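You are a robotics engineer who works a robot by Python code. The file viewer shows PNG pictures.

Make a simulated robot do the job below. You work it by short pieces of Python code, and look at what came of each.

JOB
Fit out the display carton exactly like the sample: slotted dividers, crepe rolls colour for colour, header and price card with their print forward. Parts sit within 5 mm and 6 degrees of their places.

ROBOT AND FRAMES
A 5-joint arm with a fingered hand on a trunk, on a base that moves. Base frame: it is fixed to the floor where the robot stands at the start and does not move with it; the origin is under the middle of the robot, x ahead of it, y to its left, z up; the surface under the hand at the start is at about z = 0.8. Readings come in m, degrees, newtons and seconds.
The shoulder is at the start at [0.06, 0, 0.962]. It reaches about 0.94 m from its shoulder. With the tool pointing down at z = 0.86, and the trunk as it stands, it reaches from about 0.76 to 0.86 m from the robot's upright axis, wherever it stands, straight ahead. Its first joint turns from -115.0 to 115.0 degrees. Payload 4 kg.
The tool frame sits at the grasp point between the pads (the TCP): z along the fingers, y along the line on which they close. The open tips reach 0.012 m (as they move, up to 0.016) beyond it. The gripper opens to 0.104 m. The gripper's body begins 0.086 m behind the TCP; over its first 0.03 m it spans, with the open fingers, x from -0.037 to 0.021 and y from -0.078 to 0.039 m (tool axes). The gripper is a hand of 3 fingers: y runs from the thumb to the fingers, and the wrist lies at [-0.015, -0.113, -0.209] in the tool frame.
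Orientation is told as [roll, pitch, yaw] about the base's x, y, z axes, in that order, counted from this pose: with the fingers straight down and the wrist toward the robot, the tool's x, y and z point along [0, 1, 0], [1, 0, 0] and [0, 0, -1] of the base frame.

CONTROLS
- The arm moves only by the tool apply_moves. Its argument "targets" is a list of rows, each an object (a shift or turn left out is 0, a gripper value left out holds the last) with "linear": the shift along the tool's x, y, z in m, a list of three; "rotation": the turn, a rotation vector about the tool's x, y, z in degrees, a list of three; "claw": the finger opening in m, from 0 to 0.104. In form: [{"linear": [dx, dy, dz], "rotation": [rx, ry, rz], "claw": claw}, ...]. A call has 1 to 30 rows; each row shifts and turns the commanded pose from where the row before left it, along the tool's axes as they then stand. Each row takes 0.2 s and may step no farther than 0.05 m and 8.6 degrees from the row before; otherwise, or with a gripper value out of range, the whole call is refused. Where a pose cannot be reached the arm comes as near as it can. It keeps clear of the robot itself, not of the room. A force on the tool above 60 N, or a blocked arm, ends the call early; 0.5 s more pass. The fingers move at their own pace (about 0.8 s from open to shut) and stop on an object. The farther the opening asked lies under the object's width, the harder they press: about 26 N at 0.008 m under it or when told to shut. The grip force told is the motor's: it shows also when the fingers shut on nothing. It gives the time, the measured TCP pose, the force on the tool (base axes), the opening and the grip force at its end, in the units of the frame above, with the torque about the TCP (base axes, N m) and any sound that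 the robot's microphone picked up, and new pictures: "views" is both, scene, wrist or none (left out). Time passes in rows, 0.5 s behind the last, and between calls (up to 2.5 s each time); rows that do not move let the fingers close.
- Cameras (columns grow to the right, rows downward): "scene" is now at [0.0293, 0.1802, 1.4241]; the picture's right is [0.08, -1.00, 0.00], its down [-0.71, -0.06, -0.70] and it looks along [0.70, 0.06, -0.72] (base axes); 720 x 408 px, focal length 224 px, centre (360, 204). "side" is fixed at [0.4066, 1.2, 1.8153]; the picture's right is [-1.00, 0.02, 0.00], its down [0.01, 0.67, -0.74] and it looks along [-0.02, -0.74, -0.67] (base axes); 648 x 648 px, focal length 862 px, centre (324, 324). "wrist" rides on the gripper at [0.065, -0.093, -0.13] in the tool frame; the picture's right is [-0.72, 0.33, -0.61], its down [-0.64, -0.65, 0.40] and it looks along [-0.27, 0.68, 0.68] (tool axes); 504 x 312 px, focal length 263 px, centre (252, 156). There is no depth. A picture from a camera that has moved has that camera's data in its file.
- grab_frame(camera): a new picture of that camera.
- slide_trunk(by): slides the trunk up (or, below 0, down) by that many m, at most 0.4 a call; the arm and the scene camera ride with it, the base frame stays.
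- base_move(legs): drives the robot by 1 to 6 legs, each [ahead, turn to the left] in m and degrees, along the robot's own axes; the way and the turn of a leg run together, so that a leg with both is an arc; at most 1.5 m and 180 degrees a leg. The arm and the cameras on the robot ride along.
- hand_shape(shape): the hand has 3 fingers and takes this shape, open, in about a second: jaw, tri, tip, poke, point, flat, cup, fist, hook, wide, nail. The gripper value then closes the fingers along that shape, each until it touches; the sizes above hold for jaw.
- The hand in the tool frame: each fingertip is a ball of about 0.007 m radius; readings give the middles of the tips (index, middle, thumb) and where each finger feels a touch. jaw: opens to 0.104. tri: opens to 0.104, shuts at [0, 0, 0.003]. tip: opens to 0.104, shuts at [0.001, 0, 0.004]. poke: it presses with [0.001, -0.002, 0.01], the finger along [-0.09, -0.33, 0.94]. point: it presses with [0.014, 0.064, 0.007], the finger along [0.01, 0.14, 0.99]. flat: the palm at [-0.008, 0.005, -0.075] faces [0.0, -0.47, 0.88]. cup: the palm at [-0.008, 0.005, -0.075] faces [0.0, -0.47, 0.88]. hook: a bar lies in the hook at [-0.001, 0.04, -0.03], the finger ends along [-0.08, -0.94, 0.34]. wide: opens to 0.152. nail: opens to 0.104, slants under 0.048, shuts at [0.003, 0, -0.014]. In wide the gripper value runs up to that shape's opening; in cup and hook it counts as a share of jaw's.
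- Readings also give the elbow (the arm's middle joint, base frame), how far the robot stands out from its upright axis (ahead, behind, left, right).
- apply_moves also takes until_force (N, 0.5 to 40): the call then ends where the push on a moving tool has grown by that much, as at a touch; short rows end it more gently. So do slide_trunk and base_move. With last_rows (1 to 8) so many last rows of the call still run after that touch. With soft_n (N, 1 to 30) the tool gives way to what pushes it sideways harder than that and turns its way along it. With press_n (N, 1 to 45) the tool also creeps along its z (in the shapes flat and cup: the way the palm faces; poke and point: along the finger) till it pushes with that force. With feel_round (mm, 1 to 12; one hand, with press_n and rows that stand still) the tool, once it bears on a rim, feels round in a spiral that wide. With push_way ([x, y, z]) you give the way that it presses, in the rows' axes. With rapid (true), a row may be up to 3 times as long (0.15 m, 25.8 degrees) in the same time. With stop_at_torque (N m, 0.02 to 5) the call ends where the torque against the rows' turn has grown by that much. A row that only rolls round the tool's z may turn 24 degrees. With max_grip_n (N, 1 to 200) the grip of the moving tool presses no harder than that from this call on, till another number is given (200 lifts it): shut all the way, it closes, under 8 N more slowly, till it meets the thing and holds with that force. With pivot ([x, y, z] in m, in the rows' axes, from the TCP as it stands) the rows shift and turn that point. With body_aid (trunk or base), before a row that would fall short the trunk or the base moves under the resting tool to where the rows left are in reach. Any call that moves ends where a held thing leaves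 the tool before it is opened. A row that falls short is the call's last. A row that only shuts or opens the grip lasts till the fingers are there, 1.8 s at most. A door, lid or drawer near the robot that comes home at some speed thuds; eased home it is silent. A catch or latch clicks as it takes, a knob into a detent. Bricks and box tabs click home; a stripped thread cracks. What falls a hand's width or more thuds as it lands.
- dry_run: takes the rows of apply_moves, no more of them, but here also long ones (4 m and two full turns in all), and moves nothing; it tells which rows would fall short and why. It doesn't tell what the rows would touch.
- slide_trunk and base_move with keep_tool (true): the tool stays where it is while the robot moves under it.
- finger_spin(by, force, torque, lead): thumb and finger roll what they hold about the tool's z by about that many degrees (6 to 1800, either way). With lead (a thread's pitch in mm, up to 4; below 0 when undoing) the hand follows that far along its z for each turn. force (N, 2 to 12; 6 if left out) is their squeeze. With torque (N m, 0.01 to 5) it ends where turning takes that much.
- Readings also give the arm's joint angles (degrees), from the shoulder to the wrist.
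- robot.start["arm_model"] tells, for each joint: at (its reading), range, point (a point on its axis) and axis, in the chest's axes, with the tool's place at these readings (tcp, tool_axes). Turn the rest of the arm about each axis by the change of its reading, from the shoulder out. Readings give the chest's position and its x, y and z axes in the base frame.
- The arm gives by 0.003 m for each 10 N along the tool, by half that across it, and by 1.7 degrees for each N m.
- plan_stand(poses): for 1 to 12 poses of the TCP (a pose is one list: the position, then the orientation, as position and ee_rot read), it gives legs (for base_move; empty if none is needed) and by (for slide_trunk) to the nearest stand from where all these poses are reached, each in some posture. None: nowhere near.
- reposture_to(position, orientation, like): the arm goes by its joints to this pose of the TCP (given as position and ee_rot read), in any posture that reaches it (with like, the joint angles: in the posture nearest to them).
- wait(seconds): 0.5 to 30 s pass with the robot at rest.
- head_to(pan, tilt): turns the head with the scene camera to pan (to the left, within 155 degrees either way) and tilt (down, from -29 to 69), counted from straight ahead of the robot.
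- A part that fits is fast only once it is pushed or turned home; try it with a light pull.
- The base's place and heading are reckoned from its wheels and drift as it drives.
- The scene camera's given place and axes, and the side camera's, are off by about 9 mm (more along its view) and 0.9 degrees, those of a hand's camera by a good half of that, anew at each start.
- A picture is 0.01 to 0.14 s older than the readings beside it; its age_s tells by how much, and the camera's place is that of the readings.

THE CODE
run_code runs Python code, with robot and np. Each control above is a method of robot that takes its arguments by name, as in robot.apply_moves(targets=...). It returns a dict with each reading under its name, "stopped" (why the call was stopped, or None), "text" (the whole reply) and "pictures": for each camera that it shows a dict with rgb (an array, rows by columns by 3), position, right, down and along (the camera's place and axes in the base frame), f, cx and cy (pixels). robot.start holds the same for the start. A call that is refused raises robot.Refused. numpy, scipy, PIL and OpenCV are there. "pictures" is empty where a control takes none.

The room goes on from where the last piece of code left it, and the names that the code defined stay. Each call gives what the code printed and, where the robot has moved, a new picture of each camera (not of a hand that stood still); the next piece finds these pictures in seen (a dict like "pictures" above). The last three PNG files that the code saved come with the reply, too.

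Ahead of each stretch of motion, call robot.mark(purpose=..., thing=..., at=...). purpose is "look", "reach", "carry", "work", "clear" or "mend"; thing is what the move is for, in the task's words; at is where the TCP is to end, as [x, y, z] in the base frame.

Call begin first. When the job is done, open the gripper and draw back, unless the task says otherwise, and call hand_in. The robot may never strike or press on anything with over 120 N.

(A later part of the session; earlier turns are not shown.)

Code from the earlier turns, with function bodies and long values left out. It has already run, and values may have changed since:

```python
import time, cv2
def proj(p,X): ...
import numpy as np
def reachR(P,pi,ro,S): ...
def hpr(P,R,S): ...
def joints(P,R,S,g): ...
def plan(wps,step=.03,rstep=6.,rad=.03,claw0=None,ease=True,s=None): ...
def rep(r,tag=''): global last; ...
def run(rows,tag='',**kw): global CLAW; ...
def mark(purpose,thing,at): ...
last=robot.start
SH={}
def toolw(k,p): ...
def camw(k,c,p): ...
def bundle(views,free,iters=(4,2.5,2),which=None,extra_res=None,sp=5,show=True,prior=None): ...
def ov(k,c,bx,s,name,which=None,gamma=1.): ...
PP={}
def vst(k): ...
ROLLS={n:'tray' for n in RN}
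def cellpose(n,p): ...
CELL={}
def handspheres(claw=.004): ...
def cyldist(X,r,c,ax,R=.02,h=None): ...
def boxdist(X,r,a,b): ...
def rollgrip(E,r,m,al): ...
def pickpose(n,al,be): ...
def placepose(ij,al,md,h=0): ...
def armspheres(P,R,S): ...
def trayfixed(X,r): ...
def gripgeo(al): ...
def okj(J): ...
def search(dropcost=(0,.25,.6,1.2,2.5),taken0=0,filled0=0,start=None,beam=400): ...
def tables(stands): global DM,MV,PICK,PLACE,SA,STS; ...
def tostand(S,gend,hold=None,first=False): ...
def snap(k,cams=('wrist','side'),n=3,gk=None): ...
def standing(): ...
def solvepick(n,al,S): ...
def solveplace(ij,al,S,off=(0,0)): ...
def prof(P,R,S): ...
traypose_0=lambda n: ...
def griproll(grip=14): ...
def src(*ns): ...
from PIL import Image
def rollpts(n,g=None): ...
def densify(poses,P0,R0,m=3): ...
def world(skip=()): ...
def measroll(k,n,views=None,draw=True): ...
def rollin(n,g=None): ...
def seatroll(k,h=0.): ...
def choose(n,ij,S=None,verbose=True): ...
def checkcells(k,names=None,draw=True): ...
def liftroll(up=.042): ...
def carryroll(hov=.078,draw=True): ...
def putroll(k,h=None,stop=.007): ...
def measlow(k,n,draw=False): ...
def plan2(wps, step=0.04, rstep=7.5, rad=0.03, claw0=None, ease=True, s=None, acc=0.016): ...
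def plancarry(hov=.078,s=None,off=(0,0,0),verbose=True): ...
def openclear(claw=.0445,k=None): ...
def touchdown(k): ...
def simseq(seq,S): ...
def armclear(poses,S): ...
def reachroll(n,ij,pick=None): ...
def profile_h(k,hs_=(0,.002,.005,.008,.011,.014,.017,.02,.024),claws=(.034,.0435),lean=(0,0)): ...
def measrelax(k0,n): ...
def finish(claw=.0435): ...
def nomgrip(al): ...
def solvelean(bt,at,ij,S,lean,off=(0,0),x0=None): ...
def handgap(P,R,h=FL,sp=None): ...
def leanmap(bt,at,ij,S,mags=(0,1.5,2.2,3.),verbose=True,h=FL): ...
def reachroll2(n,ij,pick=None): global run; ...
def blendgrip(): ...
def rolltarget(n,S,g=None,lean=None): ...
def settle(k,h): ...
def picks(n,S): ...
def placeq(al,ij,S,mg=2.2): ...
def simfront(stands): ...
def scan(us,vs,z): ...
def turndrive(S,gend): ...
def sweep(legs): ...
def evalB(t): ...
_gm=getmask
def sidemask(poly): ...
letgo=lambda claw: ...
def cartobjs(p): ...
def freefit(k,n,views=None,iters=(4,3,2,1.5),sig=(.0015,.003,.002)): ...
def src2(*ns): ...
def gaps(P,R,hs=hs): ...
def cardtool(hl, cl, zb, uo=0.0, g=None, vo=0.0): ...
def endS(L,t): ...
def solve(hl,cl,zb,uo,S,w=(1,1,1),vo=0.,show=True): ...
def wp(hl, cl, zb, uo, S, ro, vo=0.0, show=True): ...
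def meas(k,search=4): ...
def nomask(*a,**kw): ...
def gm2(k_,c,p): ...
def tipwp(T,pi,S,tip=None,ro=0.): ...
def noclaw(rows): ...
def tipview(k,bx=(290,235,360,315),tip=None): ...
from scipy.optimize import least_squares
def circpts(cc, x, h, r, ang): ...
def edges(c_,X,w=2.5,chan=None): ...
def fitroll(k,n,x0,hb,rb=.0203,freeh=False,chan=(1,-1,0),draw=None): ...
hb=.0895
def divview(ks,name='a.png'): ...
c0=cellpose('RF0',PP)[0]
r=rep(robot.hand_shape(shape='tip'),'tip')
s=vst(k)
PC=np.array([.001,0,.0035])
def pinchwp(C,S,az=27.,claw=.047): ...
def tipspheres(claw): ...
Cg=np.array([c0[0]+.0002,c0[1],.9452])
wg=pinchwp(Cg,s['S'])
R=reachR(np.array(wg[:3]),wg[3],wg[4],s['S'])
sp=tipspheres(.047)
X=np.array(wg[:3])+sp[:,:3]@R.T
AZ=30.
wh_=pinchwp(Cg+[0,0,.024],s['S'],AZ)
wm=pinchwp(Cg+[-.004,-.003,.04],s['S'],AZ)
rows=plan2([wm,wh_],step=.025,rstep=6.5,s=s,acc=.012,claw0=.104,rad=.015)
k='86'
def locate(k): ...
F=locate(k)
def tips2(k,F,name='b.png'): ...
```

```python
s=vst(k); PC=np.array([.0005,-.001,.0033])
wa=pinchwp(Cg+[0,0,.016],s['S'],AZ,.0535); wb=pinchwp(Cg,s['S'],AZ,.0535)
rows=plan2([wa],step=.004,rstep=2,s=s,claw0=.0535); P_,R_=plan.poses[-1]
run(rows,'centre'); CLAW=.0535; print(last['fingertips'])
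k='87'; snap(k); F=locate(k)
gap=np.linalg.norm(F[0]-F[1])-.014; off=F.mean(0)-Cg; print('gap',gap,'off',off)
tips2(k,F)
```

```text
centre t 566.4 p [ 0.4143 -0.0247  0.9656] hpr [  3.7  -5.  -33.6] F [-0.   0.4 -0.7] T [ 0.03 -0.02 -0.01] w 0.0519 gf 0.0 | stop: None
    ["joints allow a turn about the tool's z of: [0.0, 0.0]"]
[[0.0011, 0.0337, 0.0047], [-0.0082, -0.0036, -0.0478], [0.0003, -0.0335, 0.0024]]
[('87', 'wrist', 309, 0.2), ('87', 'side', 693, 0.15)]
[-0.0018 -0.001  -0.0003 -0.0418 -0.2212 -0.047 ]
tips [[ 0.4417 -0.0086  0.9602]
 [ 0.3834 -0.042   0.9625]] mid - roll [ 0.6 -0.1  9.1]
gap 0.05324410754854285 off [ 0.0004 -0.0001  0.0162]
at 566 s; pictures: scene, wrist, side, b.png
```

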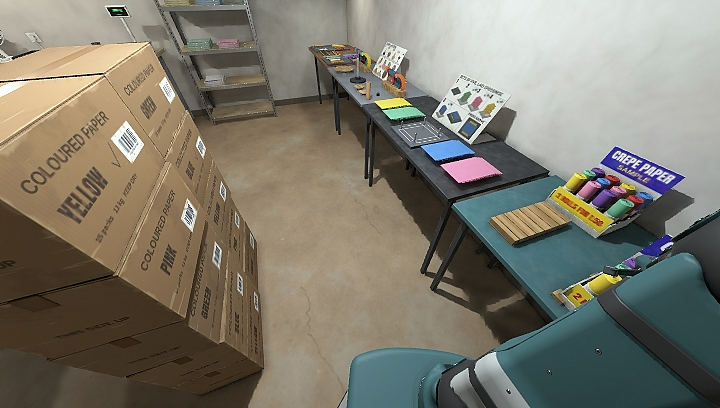

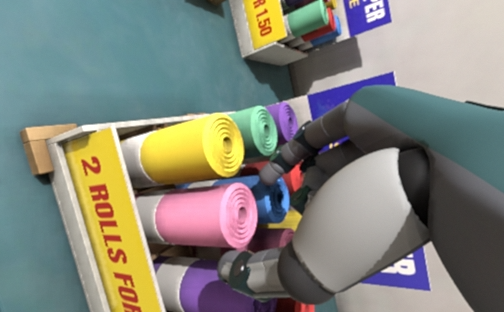

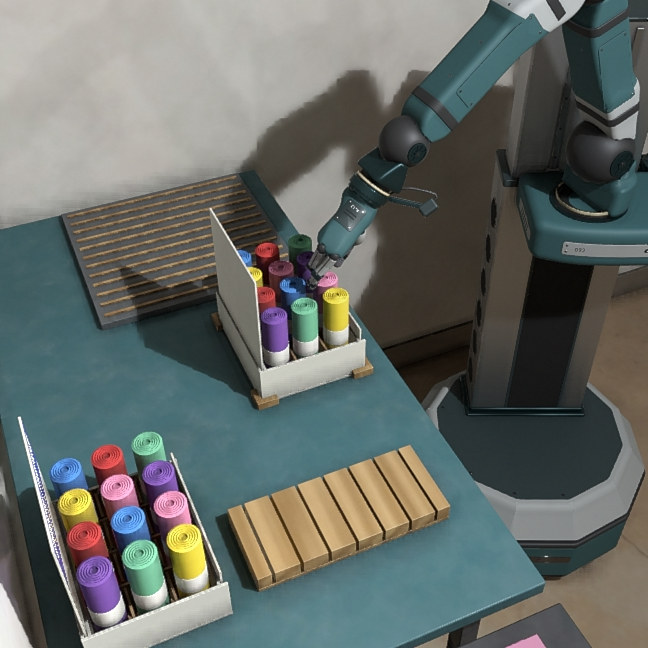

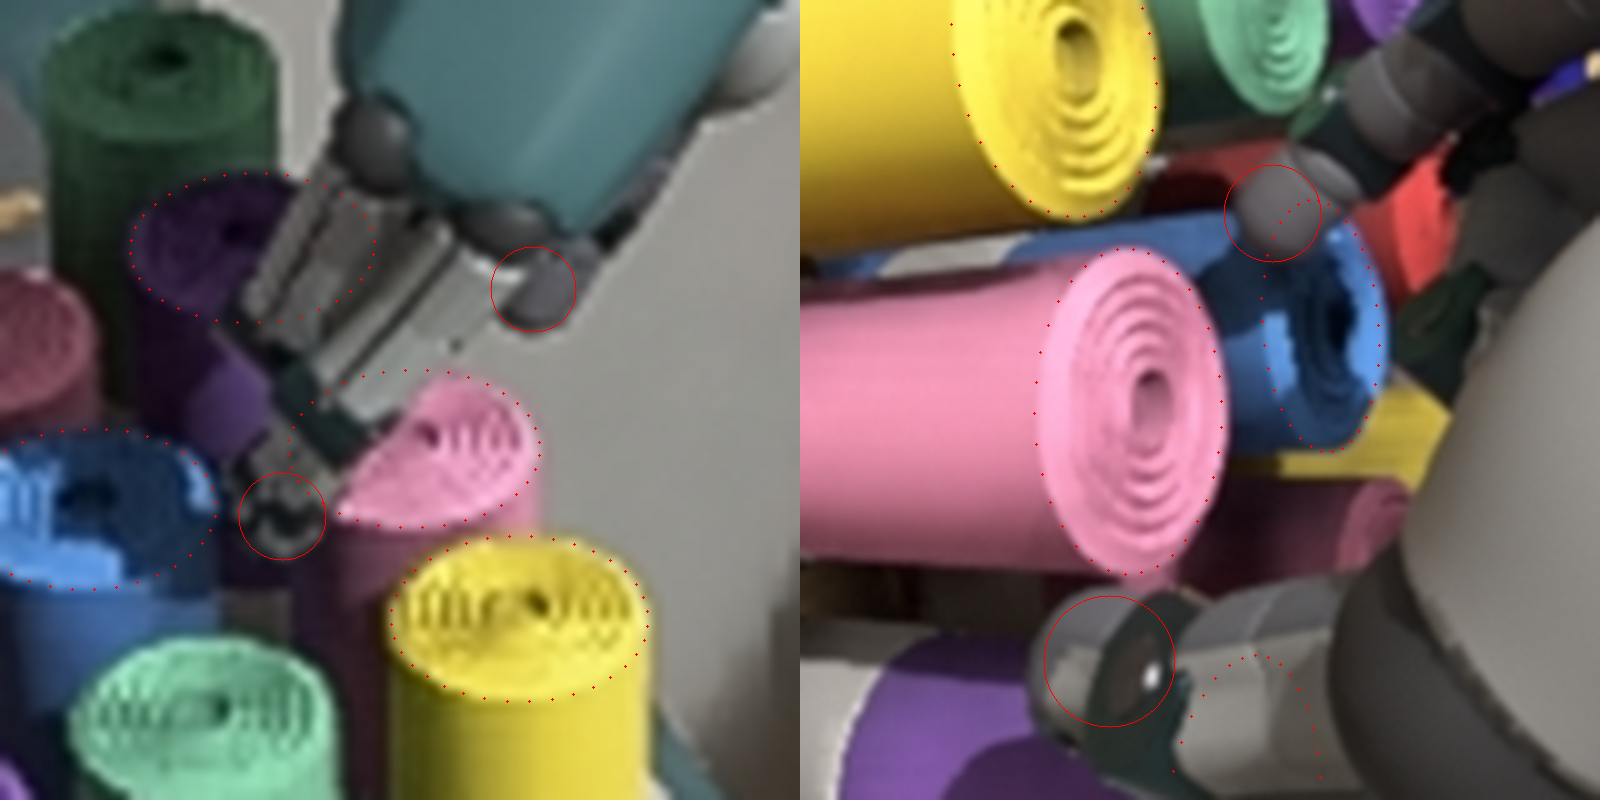

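```python
s=vst(k); PC=np.array([.0007,0,.0035]); h_,pi,ro=hpr(s['p'],s['R'],s['S'])
def holdwp(C,pi,ro,S,claw):
    P=np.array(C,float)
    for i in range(4): P=np.array(C)-reachR(P,pi,ro,S)@PC
    return [*P,pi,ro,claw]
pi2=pi-1.2; w_=holdwp(Cg,pi2,ro,s['S'],.0535); R=reachR(np.array(w_[:3]),pi2,ro,s['S']); print('pinch axis',R[:,1],s['R'][:,1])
run(plan2([w_],step=.005,rstep=2,s=s),'down',until_force=2)
if not last['stopped']:
    run([dict(claw=.02)],'pinch',max_grip_n=4); CLAW=.02; print(last['fingertips'])
    k='88'; snap(k); F=locate(k)
    x=fitroll(k,'RF0',np.array([-1,4.4,0,0]),hb,draw='a.png'); tips2(k,F)
```

```text
pinch axis [0.8665 0.4987 0.0202] [0.8669 0.4985 0.0014]
down t 567.8 p [ 0.4142 -0.0251  0.9488] hpr [  3.6  -6.1 -33.6] F [ 0.5 -0.3  0.3] T [-0.02  0.02  0.05] w 0.0519 gf 0.0 | stop: None
    ["joints allow a turn about the tool's z of: [0.0, 0.0]"]
pinch t 569.0 p [ 0.4143 -0.025   0.9491] hpr [  3.6  -6.1 -33.6] F [ 0.2 -1.2  0.7] T [-0.01  0.04  0.01] w 0.0319 gf 3.0 | stop: None
    ['mean force: [-0.16, 0.08, 0.12]', 'touch: [[-0.0002, 0.019, 0.0043], -, [0.0, -0.0201, 0.0036]]', "joints allow a turn about the tool's z of: [0.0, 0.0]"]
[[-0.0003, 0.0238, 0.0044], [-0.0092, -0.0036, -0.0523], [-0.0001, -0.0263, 0.0028]]
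[('88', 'wrist', 302, 0.2), ('88', 'side', 685, 0.15)]
[-0.0017 -0.     -0.0001 -0.0009 -0.1748 -0.0266]
tips [[ 0.4341 -0.0141  0.9453]
 [ 0.3902 -0.0384  0.9458]] mid - roll [ 0.1 -0.9 -6.7]
88 RF0 foot [1.95 4.06] lean [-1.09  0.12] top [-0.84  4.38] band h 89.5 med res 0.22
at 569 s; pictures: scene, wrist, side, a.png, b.png
```

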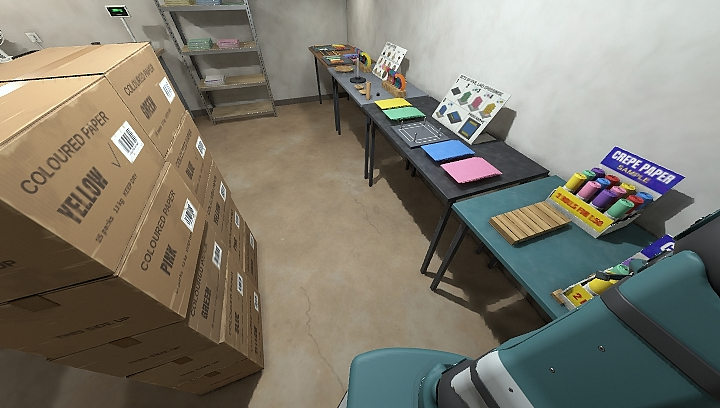

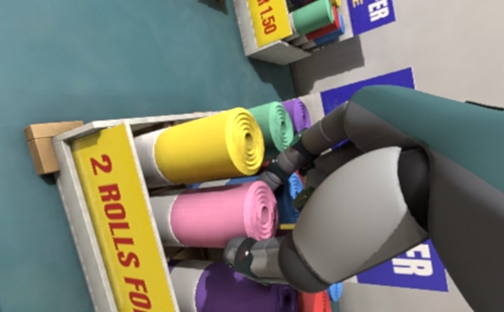

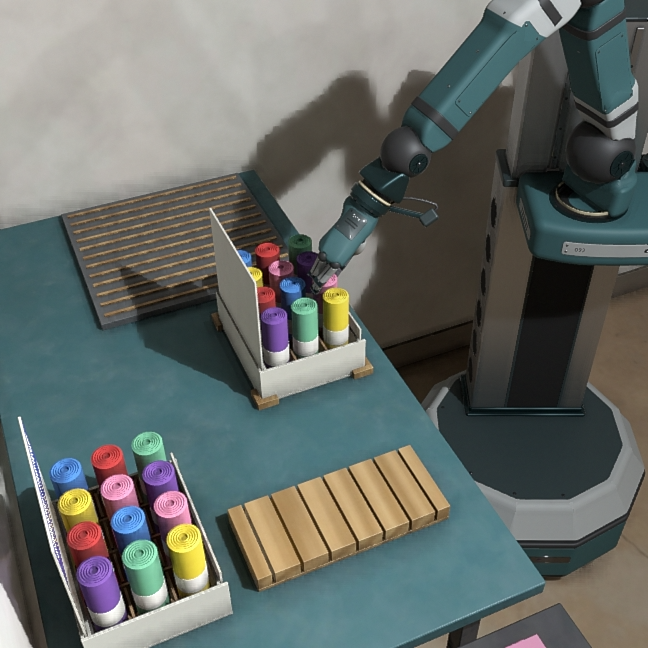

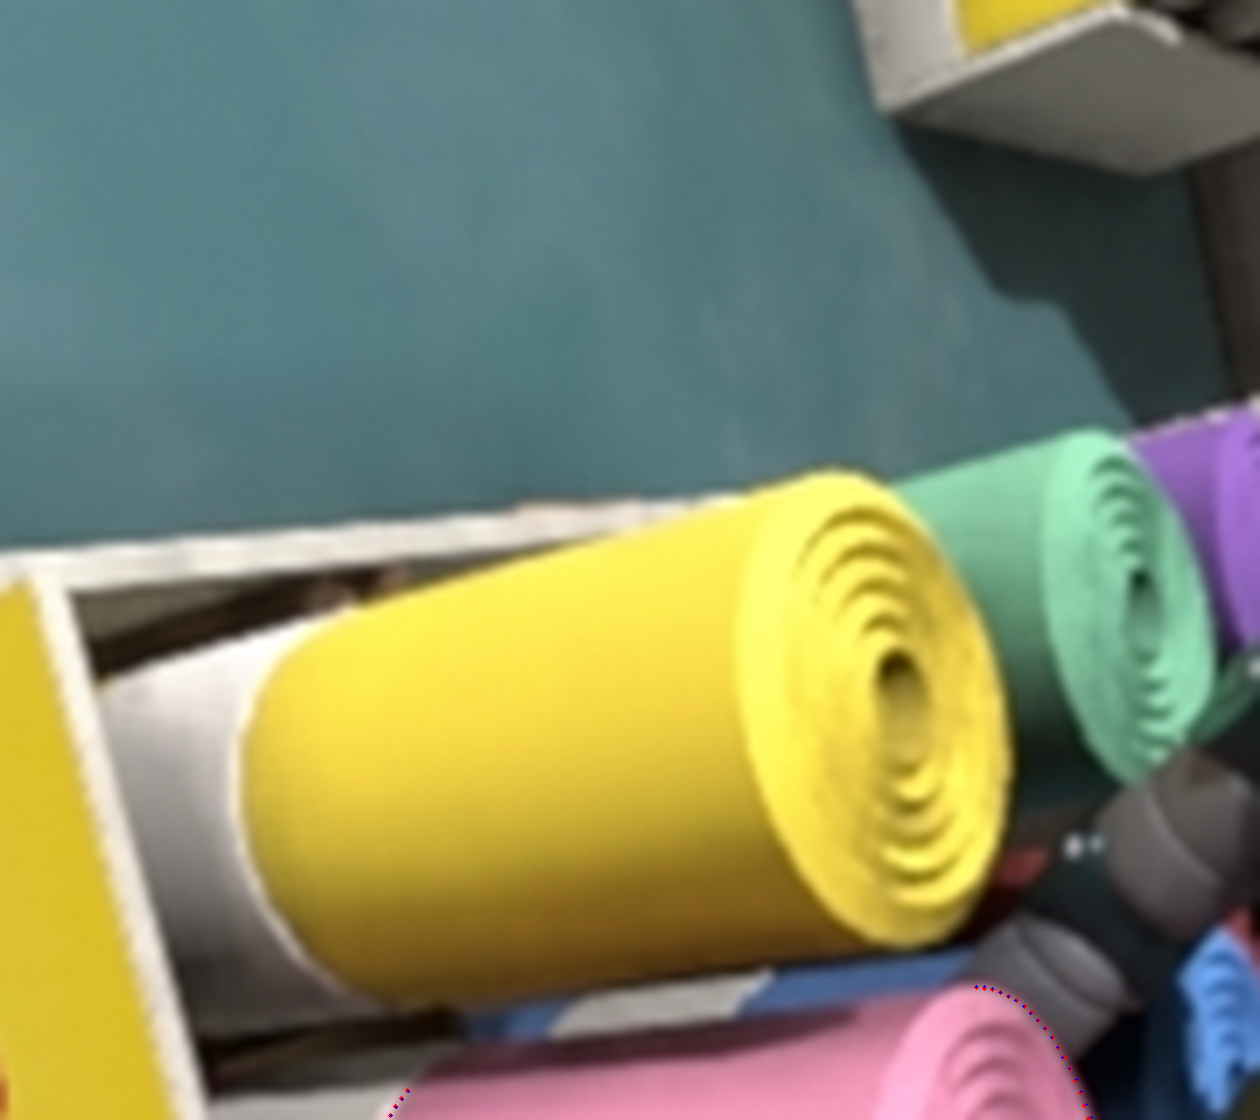

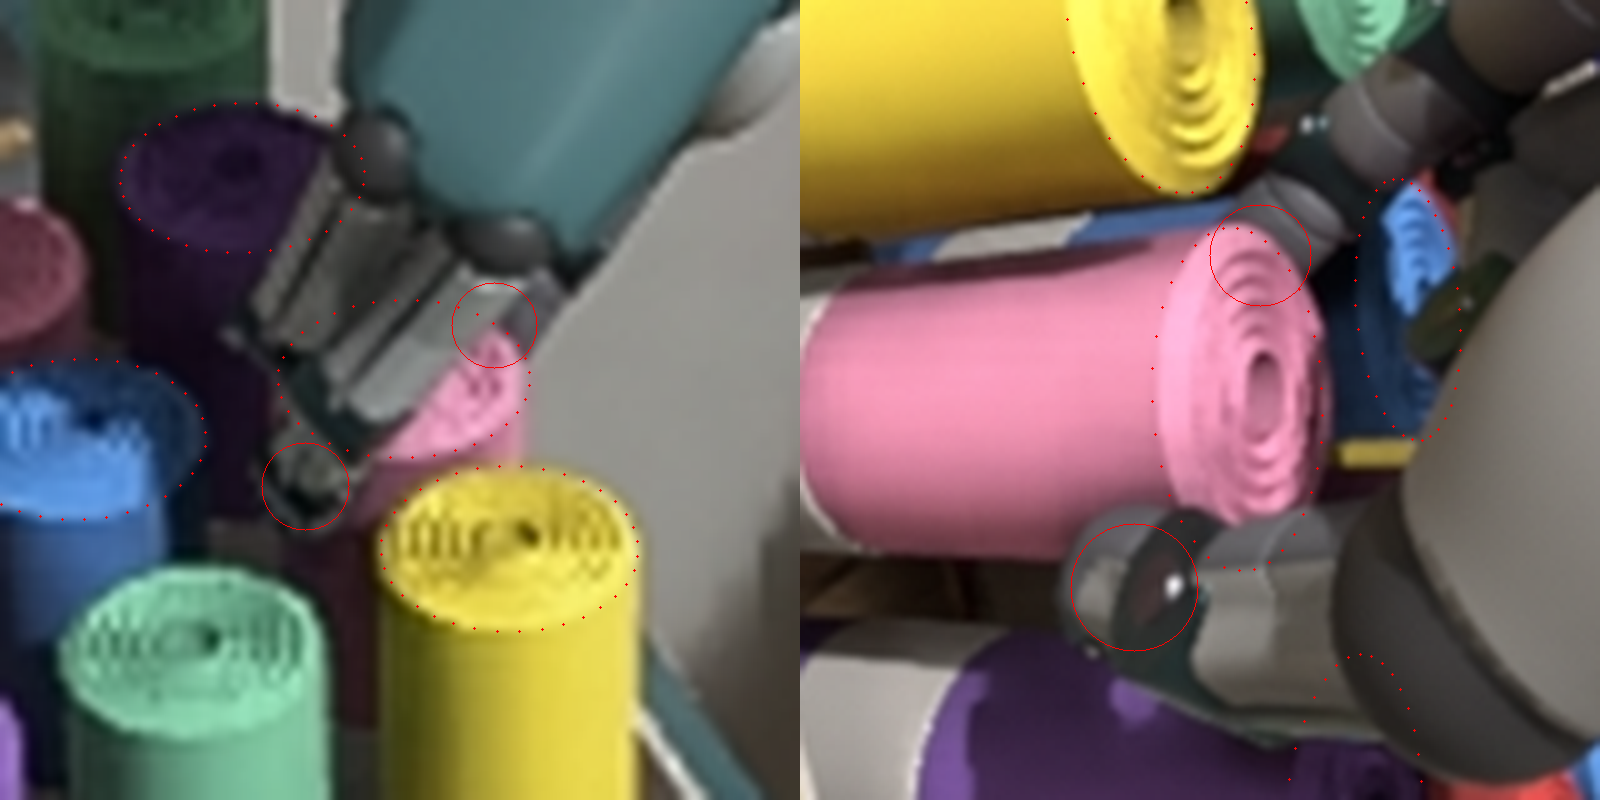

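```python
s=vst(k); h_,pi,ro=hpr(s['p'],s['R'],s['S']); C=s['p']+s['R']@PC
dC=np.array([.0012,-.0044,0])
W_=[holdwp(C+[0,0,.003],pi,ro,s['S'],.02),holdwp(C+dC+[0,0,.003],pi,ro,s['S'],.02),holdwp(C+dC+[0,0,-.0002],pi,ro,s['S'],.02)]
rows=plan2(W_,step=.0018,rstep=2,s=s,rad=.001); print(len(rows))
mark('mend','pink crepe roll in the front row',W_[-1][:3])
run(rows,'recentre'); print(last['fingertips'])
k='89'; snap(k); F=locate(k)
x=fitroll(k,'RF0',np.array([3,0,-1,0]),hb); x=fitroll(k,'RF0',x[:4],hb); keep=PP['cRF0'].copy(); PP['cRF0'][:2]=(x[:2]+np.tan(np.radians(x[2:4]))*147)/1e3; tips2(k,F)
```

```text
6
recentre t 570.8 p [ 0.414  -0.0284  0.9495] hpr [  3.3  -6.2 -33.6] F [-1.4 -0.9 -1.1] T [ 0.02 -0.04  0.  ] w 0.0314 gf 3.5 | stop: None
    ['touch: [[0.0001, 0.0192, 0.0036], -, [-0.0002, -0.0203, 0.0022]]', "joints allow a turn about the tool's z of: [0.0, 0.0]"]
[[-0.0003, 0.0238, 0.0044], [-0.0091, -0.0031, -0.0544], [-0.001, -0.0256, 0.0033]]
[('89', 'wrist', 311, 0.2), ('89', 'side', 693, 0.15)]
[ 0.     -0.0004 -0.0003 -0.0105 -0.1509 -0.0867]
tips [[ 0.4356 -0.0187  0.9453]
 [ 0.3926 -0.0432  0.9458]] mid - roll [ 2.1 -5.7 -6.7]
89 RF0 foot [ 4.07 -1.76] lean [-1.34  0.5 ] top [ 0.62 -0.49] band h 89.5 med res 0.21
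89 RF0 foot [ 4.05 -1.76] lean [-1.33  0.49] top [ 0.63 -0.49] band h 89.5 med res 0.21
at 571 s; pictures: scene, wrist, side, b.png
```

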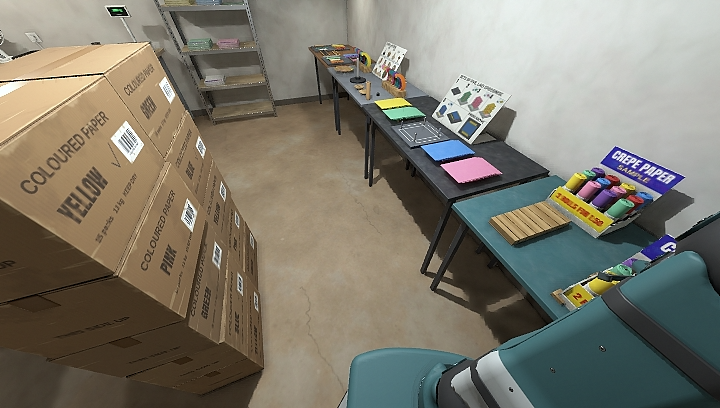

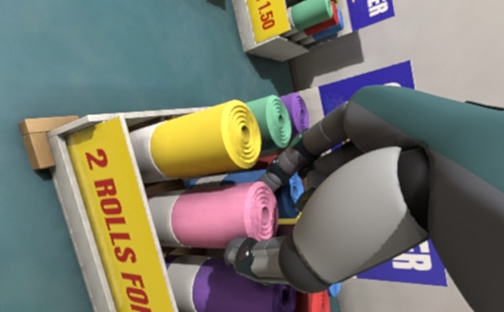

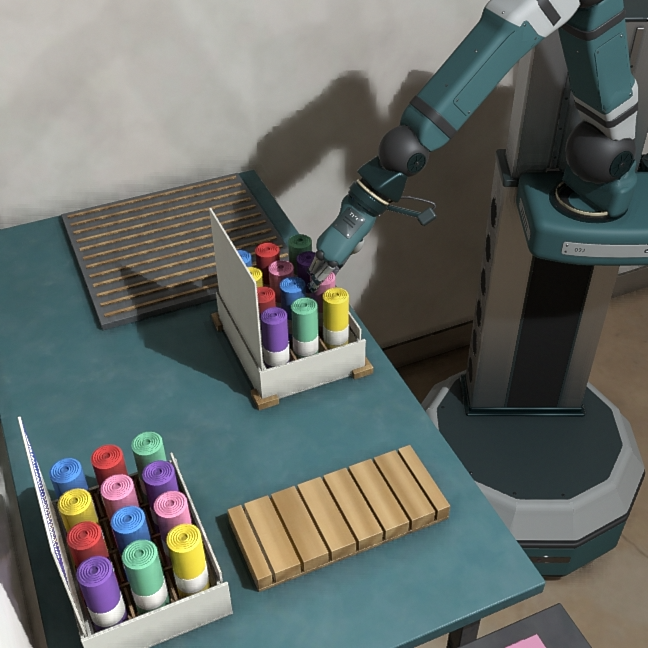

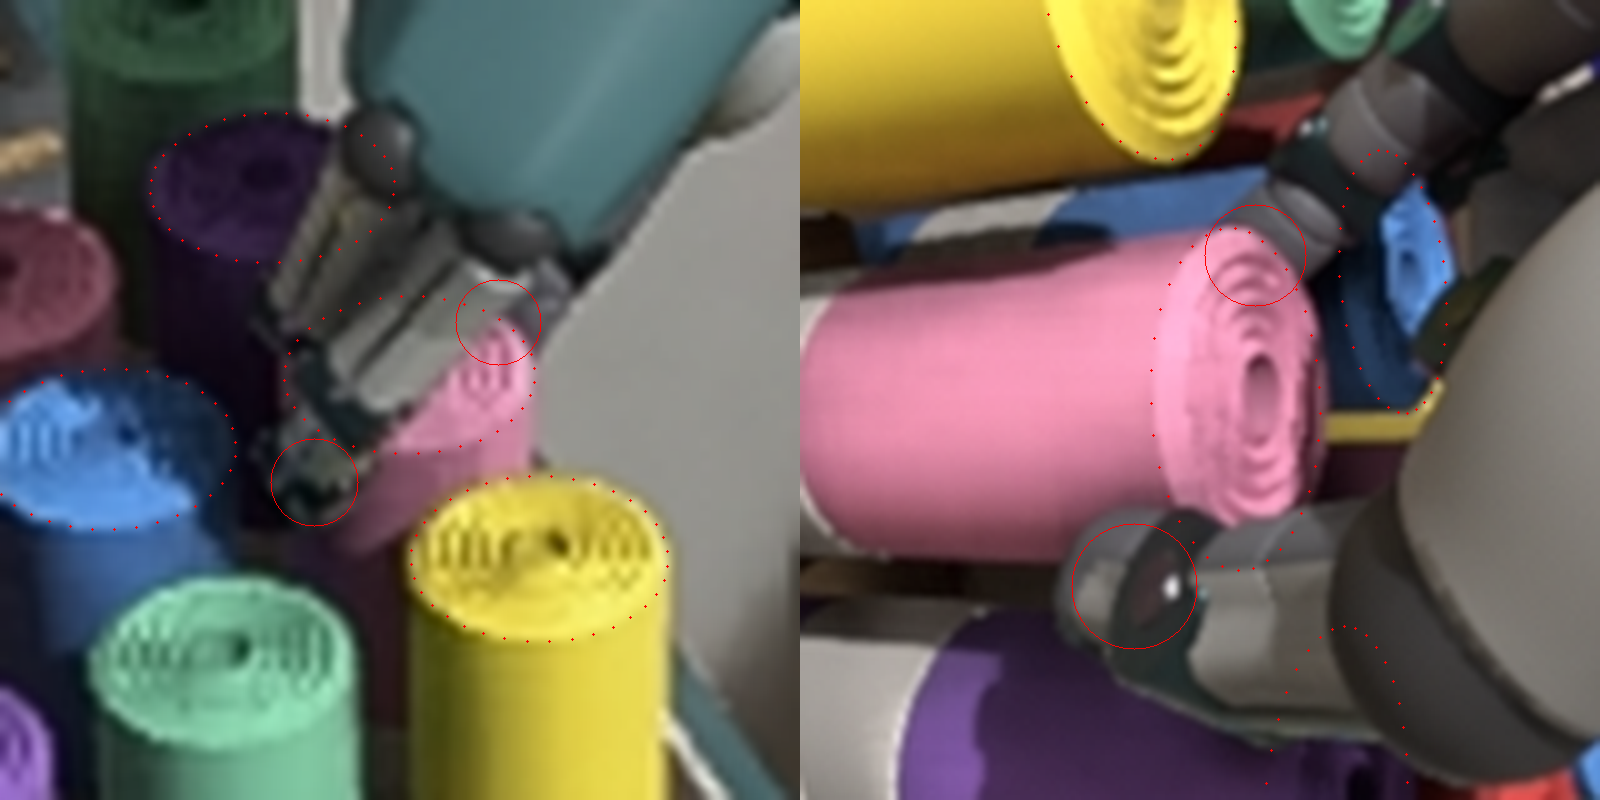

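```python
s=vst(k); h_,pi,ro=hpr(s['p'],s['R'],s['S']); p0=s['p']; pe=np.array([.31,-.06,1.05])
mark('clear','pink crepe roll in the front row',pe)
run([dict(claw=.0495)],'let go'); CLAW=.0495; print(last['fingertips'])
F=np.array(last['fingertips'])[[0,2]]; print('gap',np.linalg.norm(F[0]-F[1])-.014)
if np.linalg.norm(F[0]-F[1])-.014>.043:
    rows=plan2([[*(p0+[0,0,.022]),pi,ro,.0495],[*(p0+[-.005,0,.05]),pi,ro,.052],[*pe,-4,0,.104]],step=.03,rstep=7,s=s,acc=.01,rad=.02); print(len(rows),plan.bad,plan.J[-1])
    print([round(gaps(P_,R_,tipspheres(r_['claw'])).min()*1e3,1) for (P_,R_),r_ in zip(plan.poses,rows)])
    if not plan.bad: run(rows,'draw back'); CLAW=.104
k='90'; snap(k,n=6)
```

```text
let go t 572.1 p [ 0.4139 -0.0284  0.9496] hpr [  3.3  -6.2 -33.6] F [-0.   0.2  0.2] T [ 0.02  0.01 -0.02] w 0.0489 gf 0.1 | stop: None
    ['mean force: [-0.02, 0.11, -0.13]', "joints allow a turn about the tool's z of: [0.0, 0.0]"]
[[0.0002, 0.0321, 0.0036], [-0.0088, -0.0042, -0.047], [-0.0002, -0.033, 0.0032]]
gap 0.05110245771090366
11 False [ 68.6135 -11.8366 129.0618  21.7748   0.       0.3663]
[np.float64(3.3), np.float64(16.6), np.float64(28.5), np.float64(38.1), np.float64(47.3), np.float64(56.9), np.float64(66.5), np.float64(76.2), np.float64(86.1), np.float64(92.7), np.float64(95.5)]
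draw back t 574.7 p [ 0.309  -0.058   1.0517] hpr [-2.9 -3.7  0. ] F [0.6 0.2 0.7] T [-0.    0.02 -0.02] w 0.0973 gf 0.1 | stop: None
    ["joints allow a turn about the tool's z of: [0.0, 0.0]"]
at 578 s; pictures: scene, wrist, side
```

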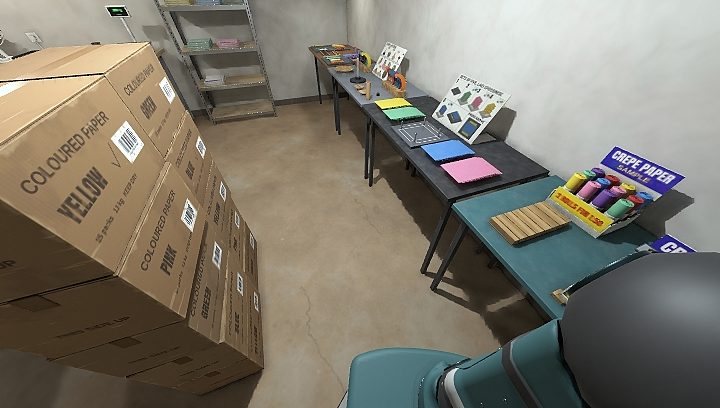

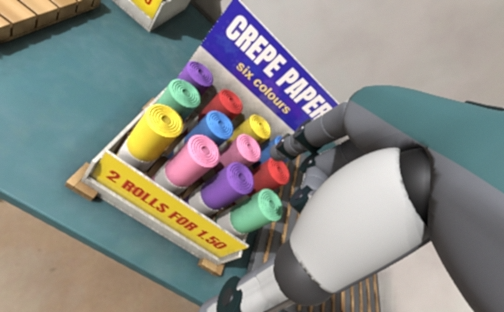

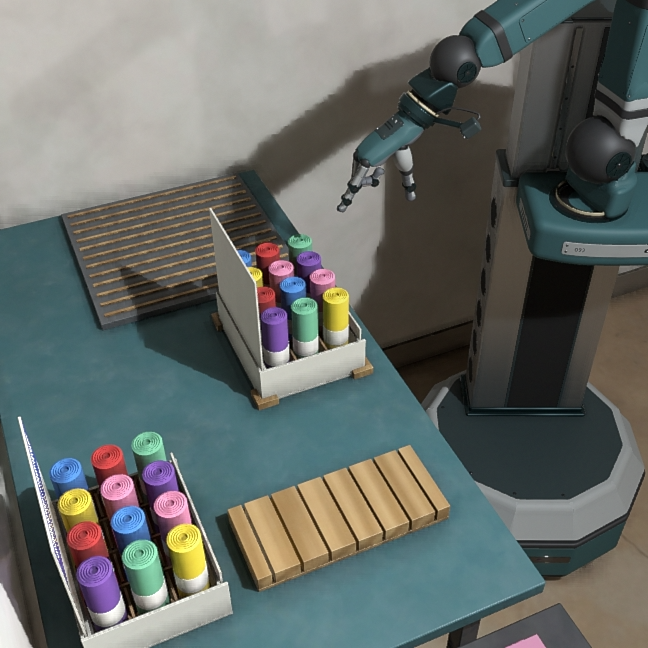

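```python
bundle([(k,'wrist'),(k,'side')],['e'+k],iters=(3,2,2),which=('C','B','H','P'),prior={'e'+k:(np.zeros(6),np.array([.002]*3+[.2]*3))},show=False); print(PP['e'+k])
SM=sidemask([(328,120),(328,220),(430,220),(648,300),(648,0),(400,0)]); getmask=gm2
try:
    bundle([(k,'side')],['c'+n for n in ROLLS],iters=(2,1.5,1.5),which=('R',),sp=2,show=False)
    for n in sorted(ROLLS,key=lambda n:CELL[n]): print(n,CELL[n],(PP['c'+n][:2]*1e3).round(1),'radial',round(np.hypot(*PP['c'+n][:2])*1e3,1))
    bundle([(k,'side'),(k,'wrist')],['hP','hH'],iters=(2,1.5,1.5),which=('P','H'),sp=2)
    bundle([(k,'side'),(k,'wrist')],['hL1','hL2','hS1','hS2','hS3'],iters=(1.5,1.5),which=('L1','L2','S1','S2','S3'),sp=2)
finally: getmask=_gm
ov(k,'wrist',(60,0,360,290),4,'a.png',gamma=.7)
a=camw(k,'side',PP)['rgb'].astype(np.uint8)
Image.fromarray(np.hstack([np.array(Image.fromarray(a).crop(b).resize((800,860),Image.LANCZOS)) for b in ((195,195,395,410),(15,405,240,647))])).save('b.png')
divview(('69','77','84','90'),'c.png')
```

```text
[('90', 'wrist', 302, 0.16), ('90', 'side', 603, 0.15)]
[-0.0007  0.0001 -0.0005 -0.0199 -0.2738 -0.1109]
[('90', 'side', 383, 0.17)]
RF2 (0, 0) [ 0.5 -3.2] radial 3.3
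RF0 (0, 1) [ 0.4 -1.9] radial 2.0
RF1 (0, 2) [ 1.6 -1.3] radial 2.1
RN4 (0, 3) [-2.9  1.3] radial 3.2
RN1 (1, 0) [ 1.3 -1.1] radial 1.7
RF4 (1, 1) [-1.8 -3. ] radial 3.4
RF3 (1, 2) [-0.7  2.4] radial 2.5
RF5 (1, 3) [2.4 1.6] radial 2.9
RN2 (2, 0) [-0.6  1.2] radial 1.4
RN3 (2, 1) [-2.3  0. ] radial 2.3
RN5 (2, 2) [-0.9 -1.9] radial 2.1
RN0 (2, 3) [-0.3  1.7] radial 1.7
hP [ 0.0011  0.0005  0.0007  0.2227 -0.2494  0.1431] +- [0.001  0.0004 0.0005 0.2895 0.7483 0.1756]
hH [ 0.0002  0.0008  0.001  -0.0375  0.161   0.1529] +- [0.0004 0.0005 0.0001 0.1263 0.0981 0.0683]
[('90', 'side', 233, 0.07), ('90', 'wrist', 237, 0.1)]
hL1 [-0.0001 -0.0002 -0.0001 -0.0001 -0.2239  0.016 ] +- [0.0005 0.0008 0.0009 0.2957 0.6438 0.2837]
hL2 [-0.0001 -0.     -0.     -0.0009 -0.1822  0.0214] +- [0.0005 0.002  0.0009 0.2963 0.6541 0.2835]
hS1 [ 0.      0.     -0.     -0.0025  0.0039  0.0191] +- [0.0013 0.002  0.0028 0.9939 0.9448 1.3757]
hS2 [-0.0005 -0.      0.0006 -0.0642 -0.235   1.0542] +- [0.0009 0.002  0.0022 0.9903 0.8265 0.5746]
hS3 [-0.0001 -0.     -0.0001  0.0041 -0.0307 -0.0213] +- [0.0012 0.002  0.0029 0.9969 0.9004 1.3043]
[('90', 'side', 31, 0.11), ('90', 'wrist', 37, 0.38)]
at 578 s; pictures: a.png, b.png, c.png
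```

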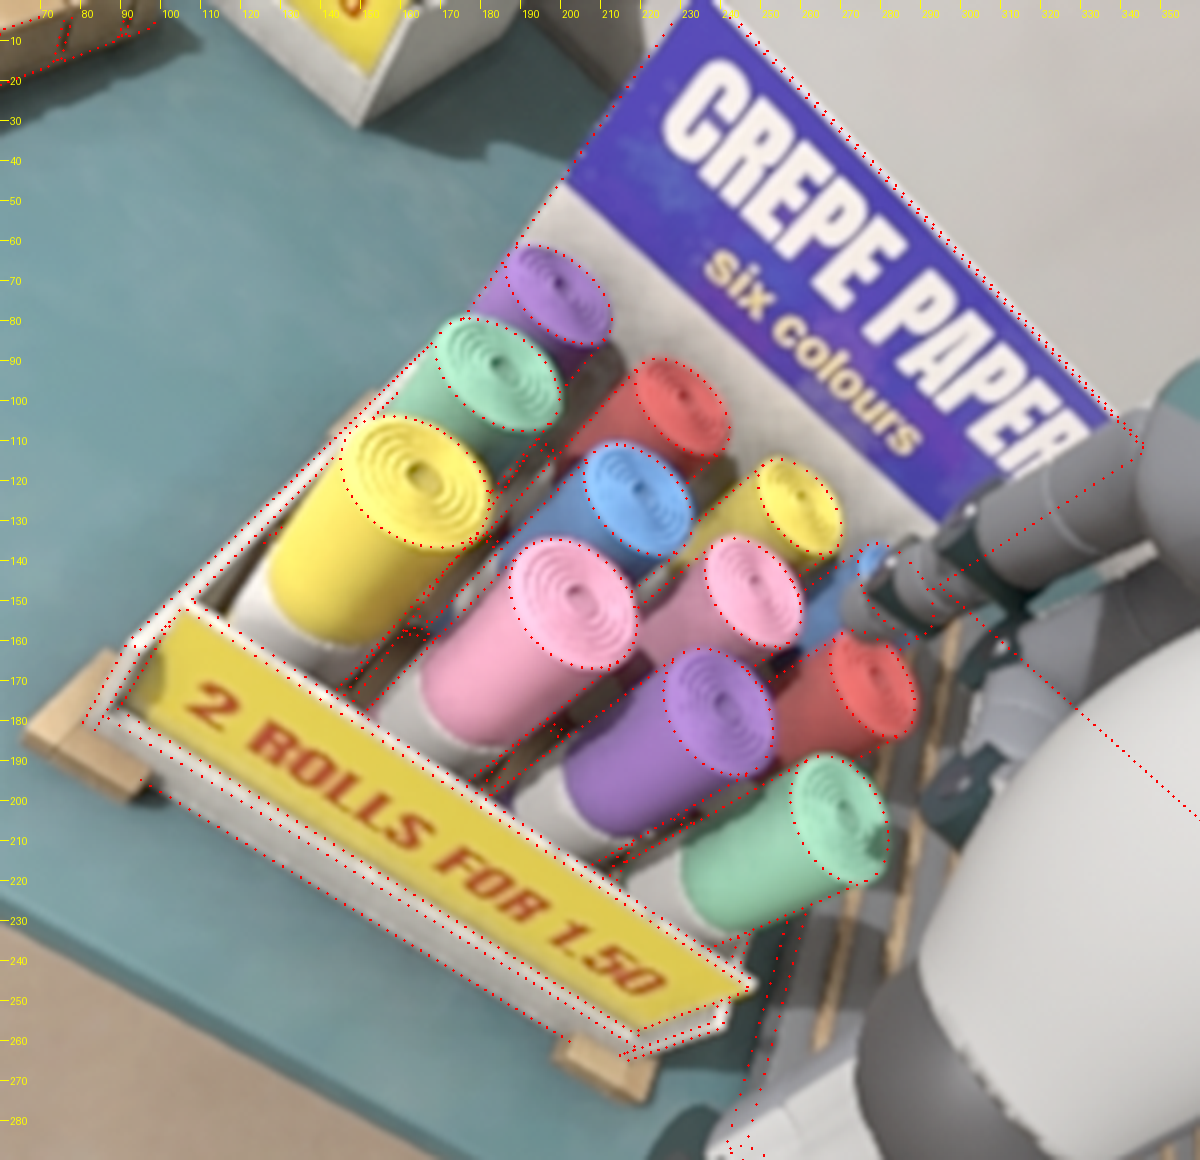

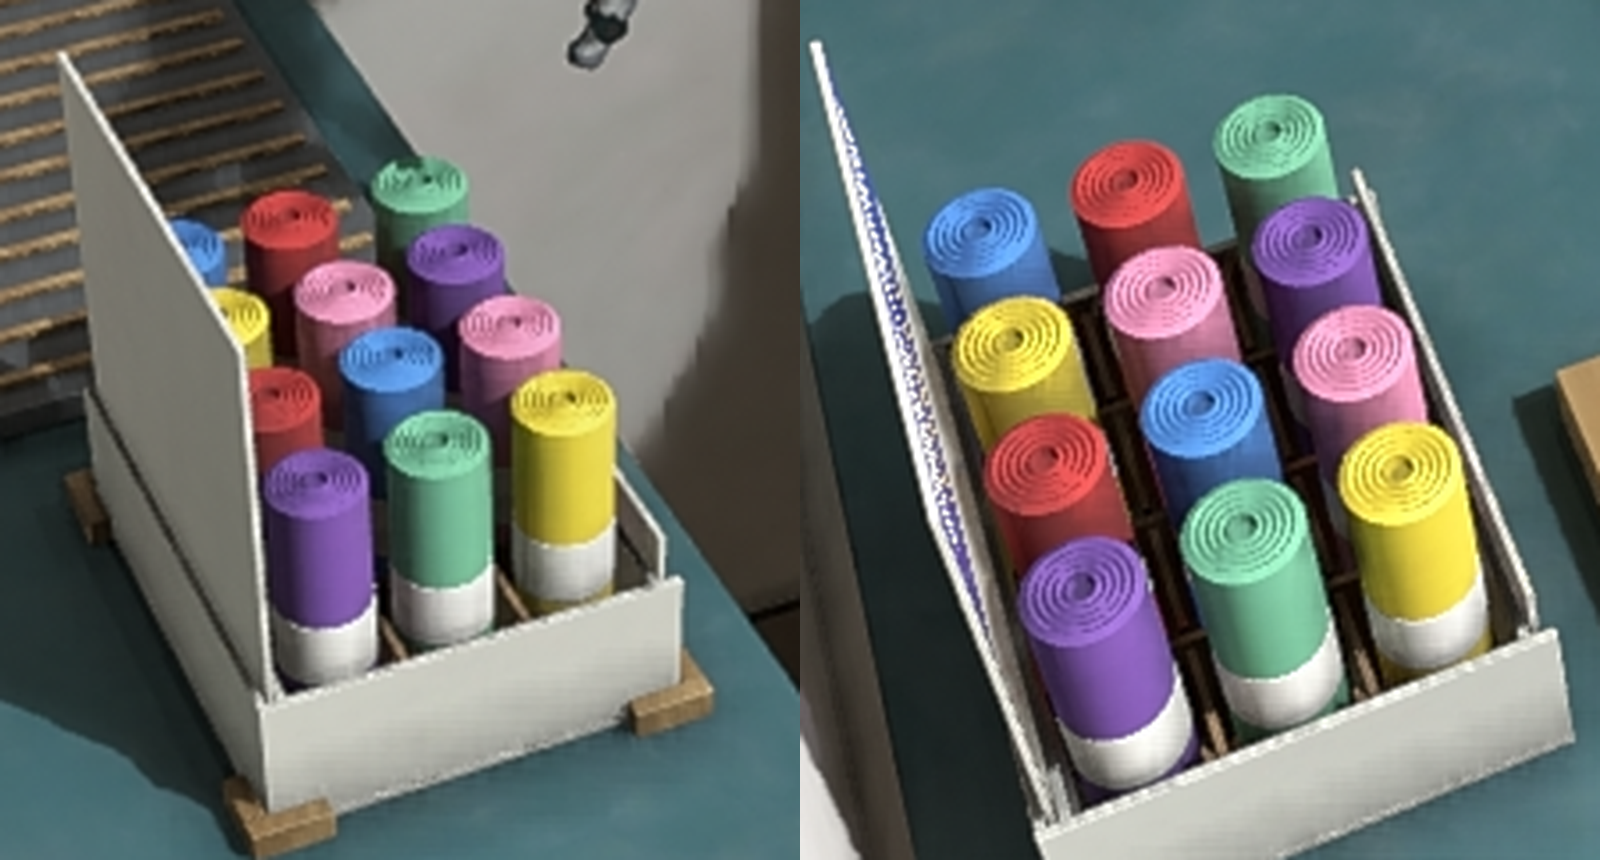

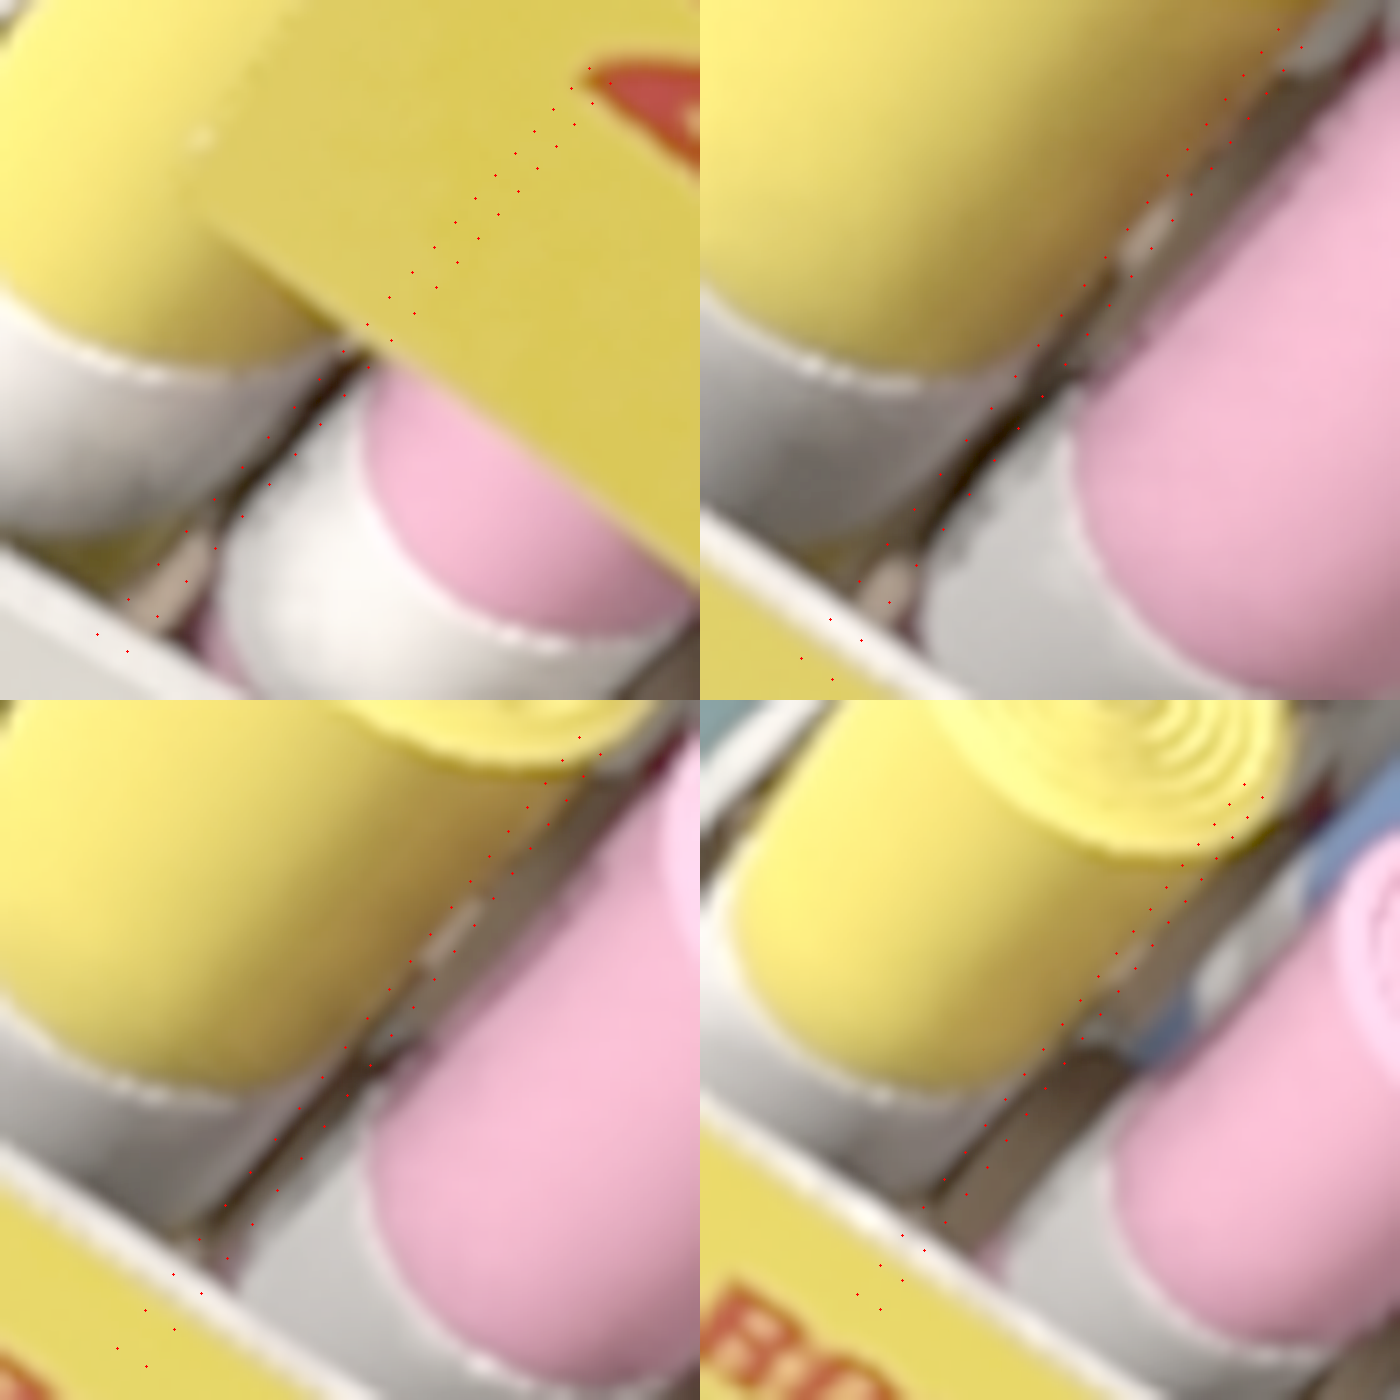

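Request:
hand_in()

```text
Handed in.
```

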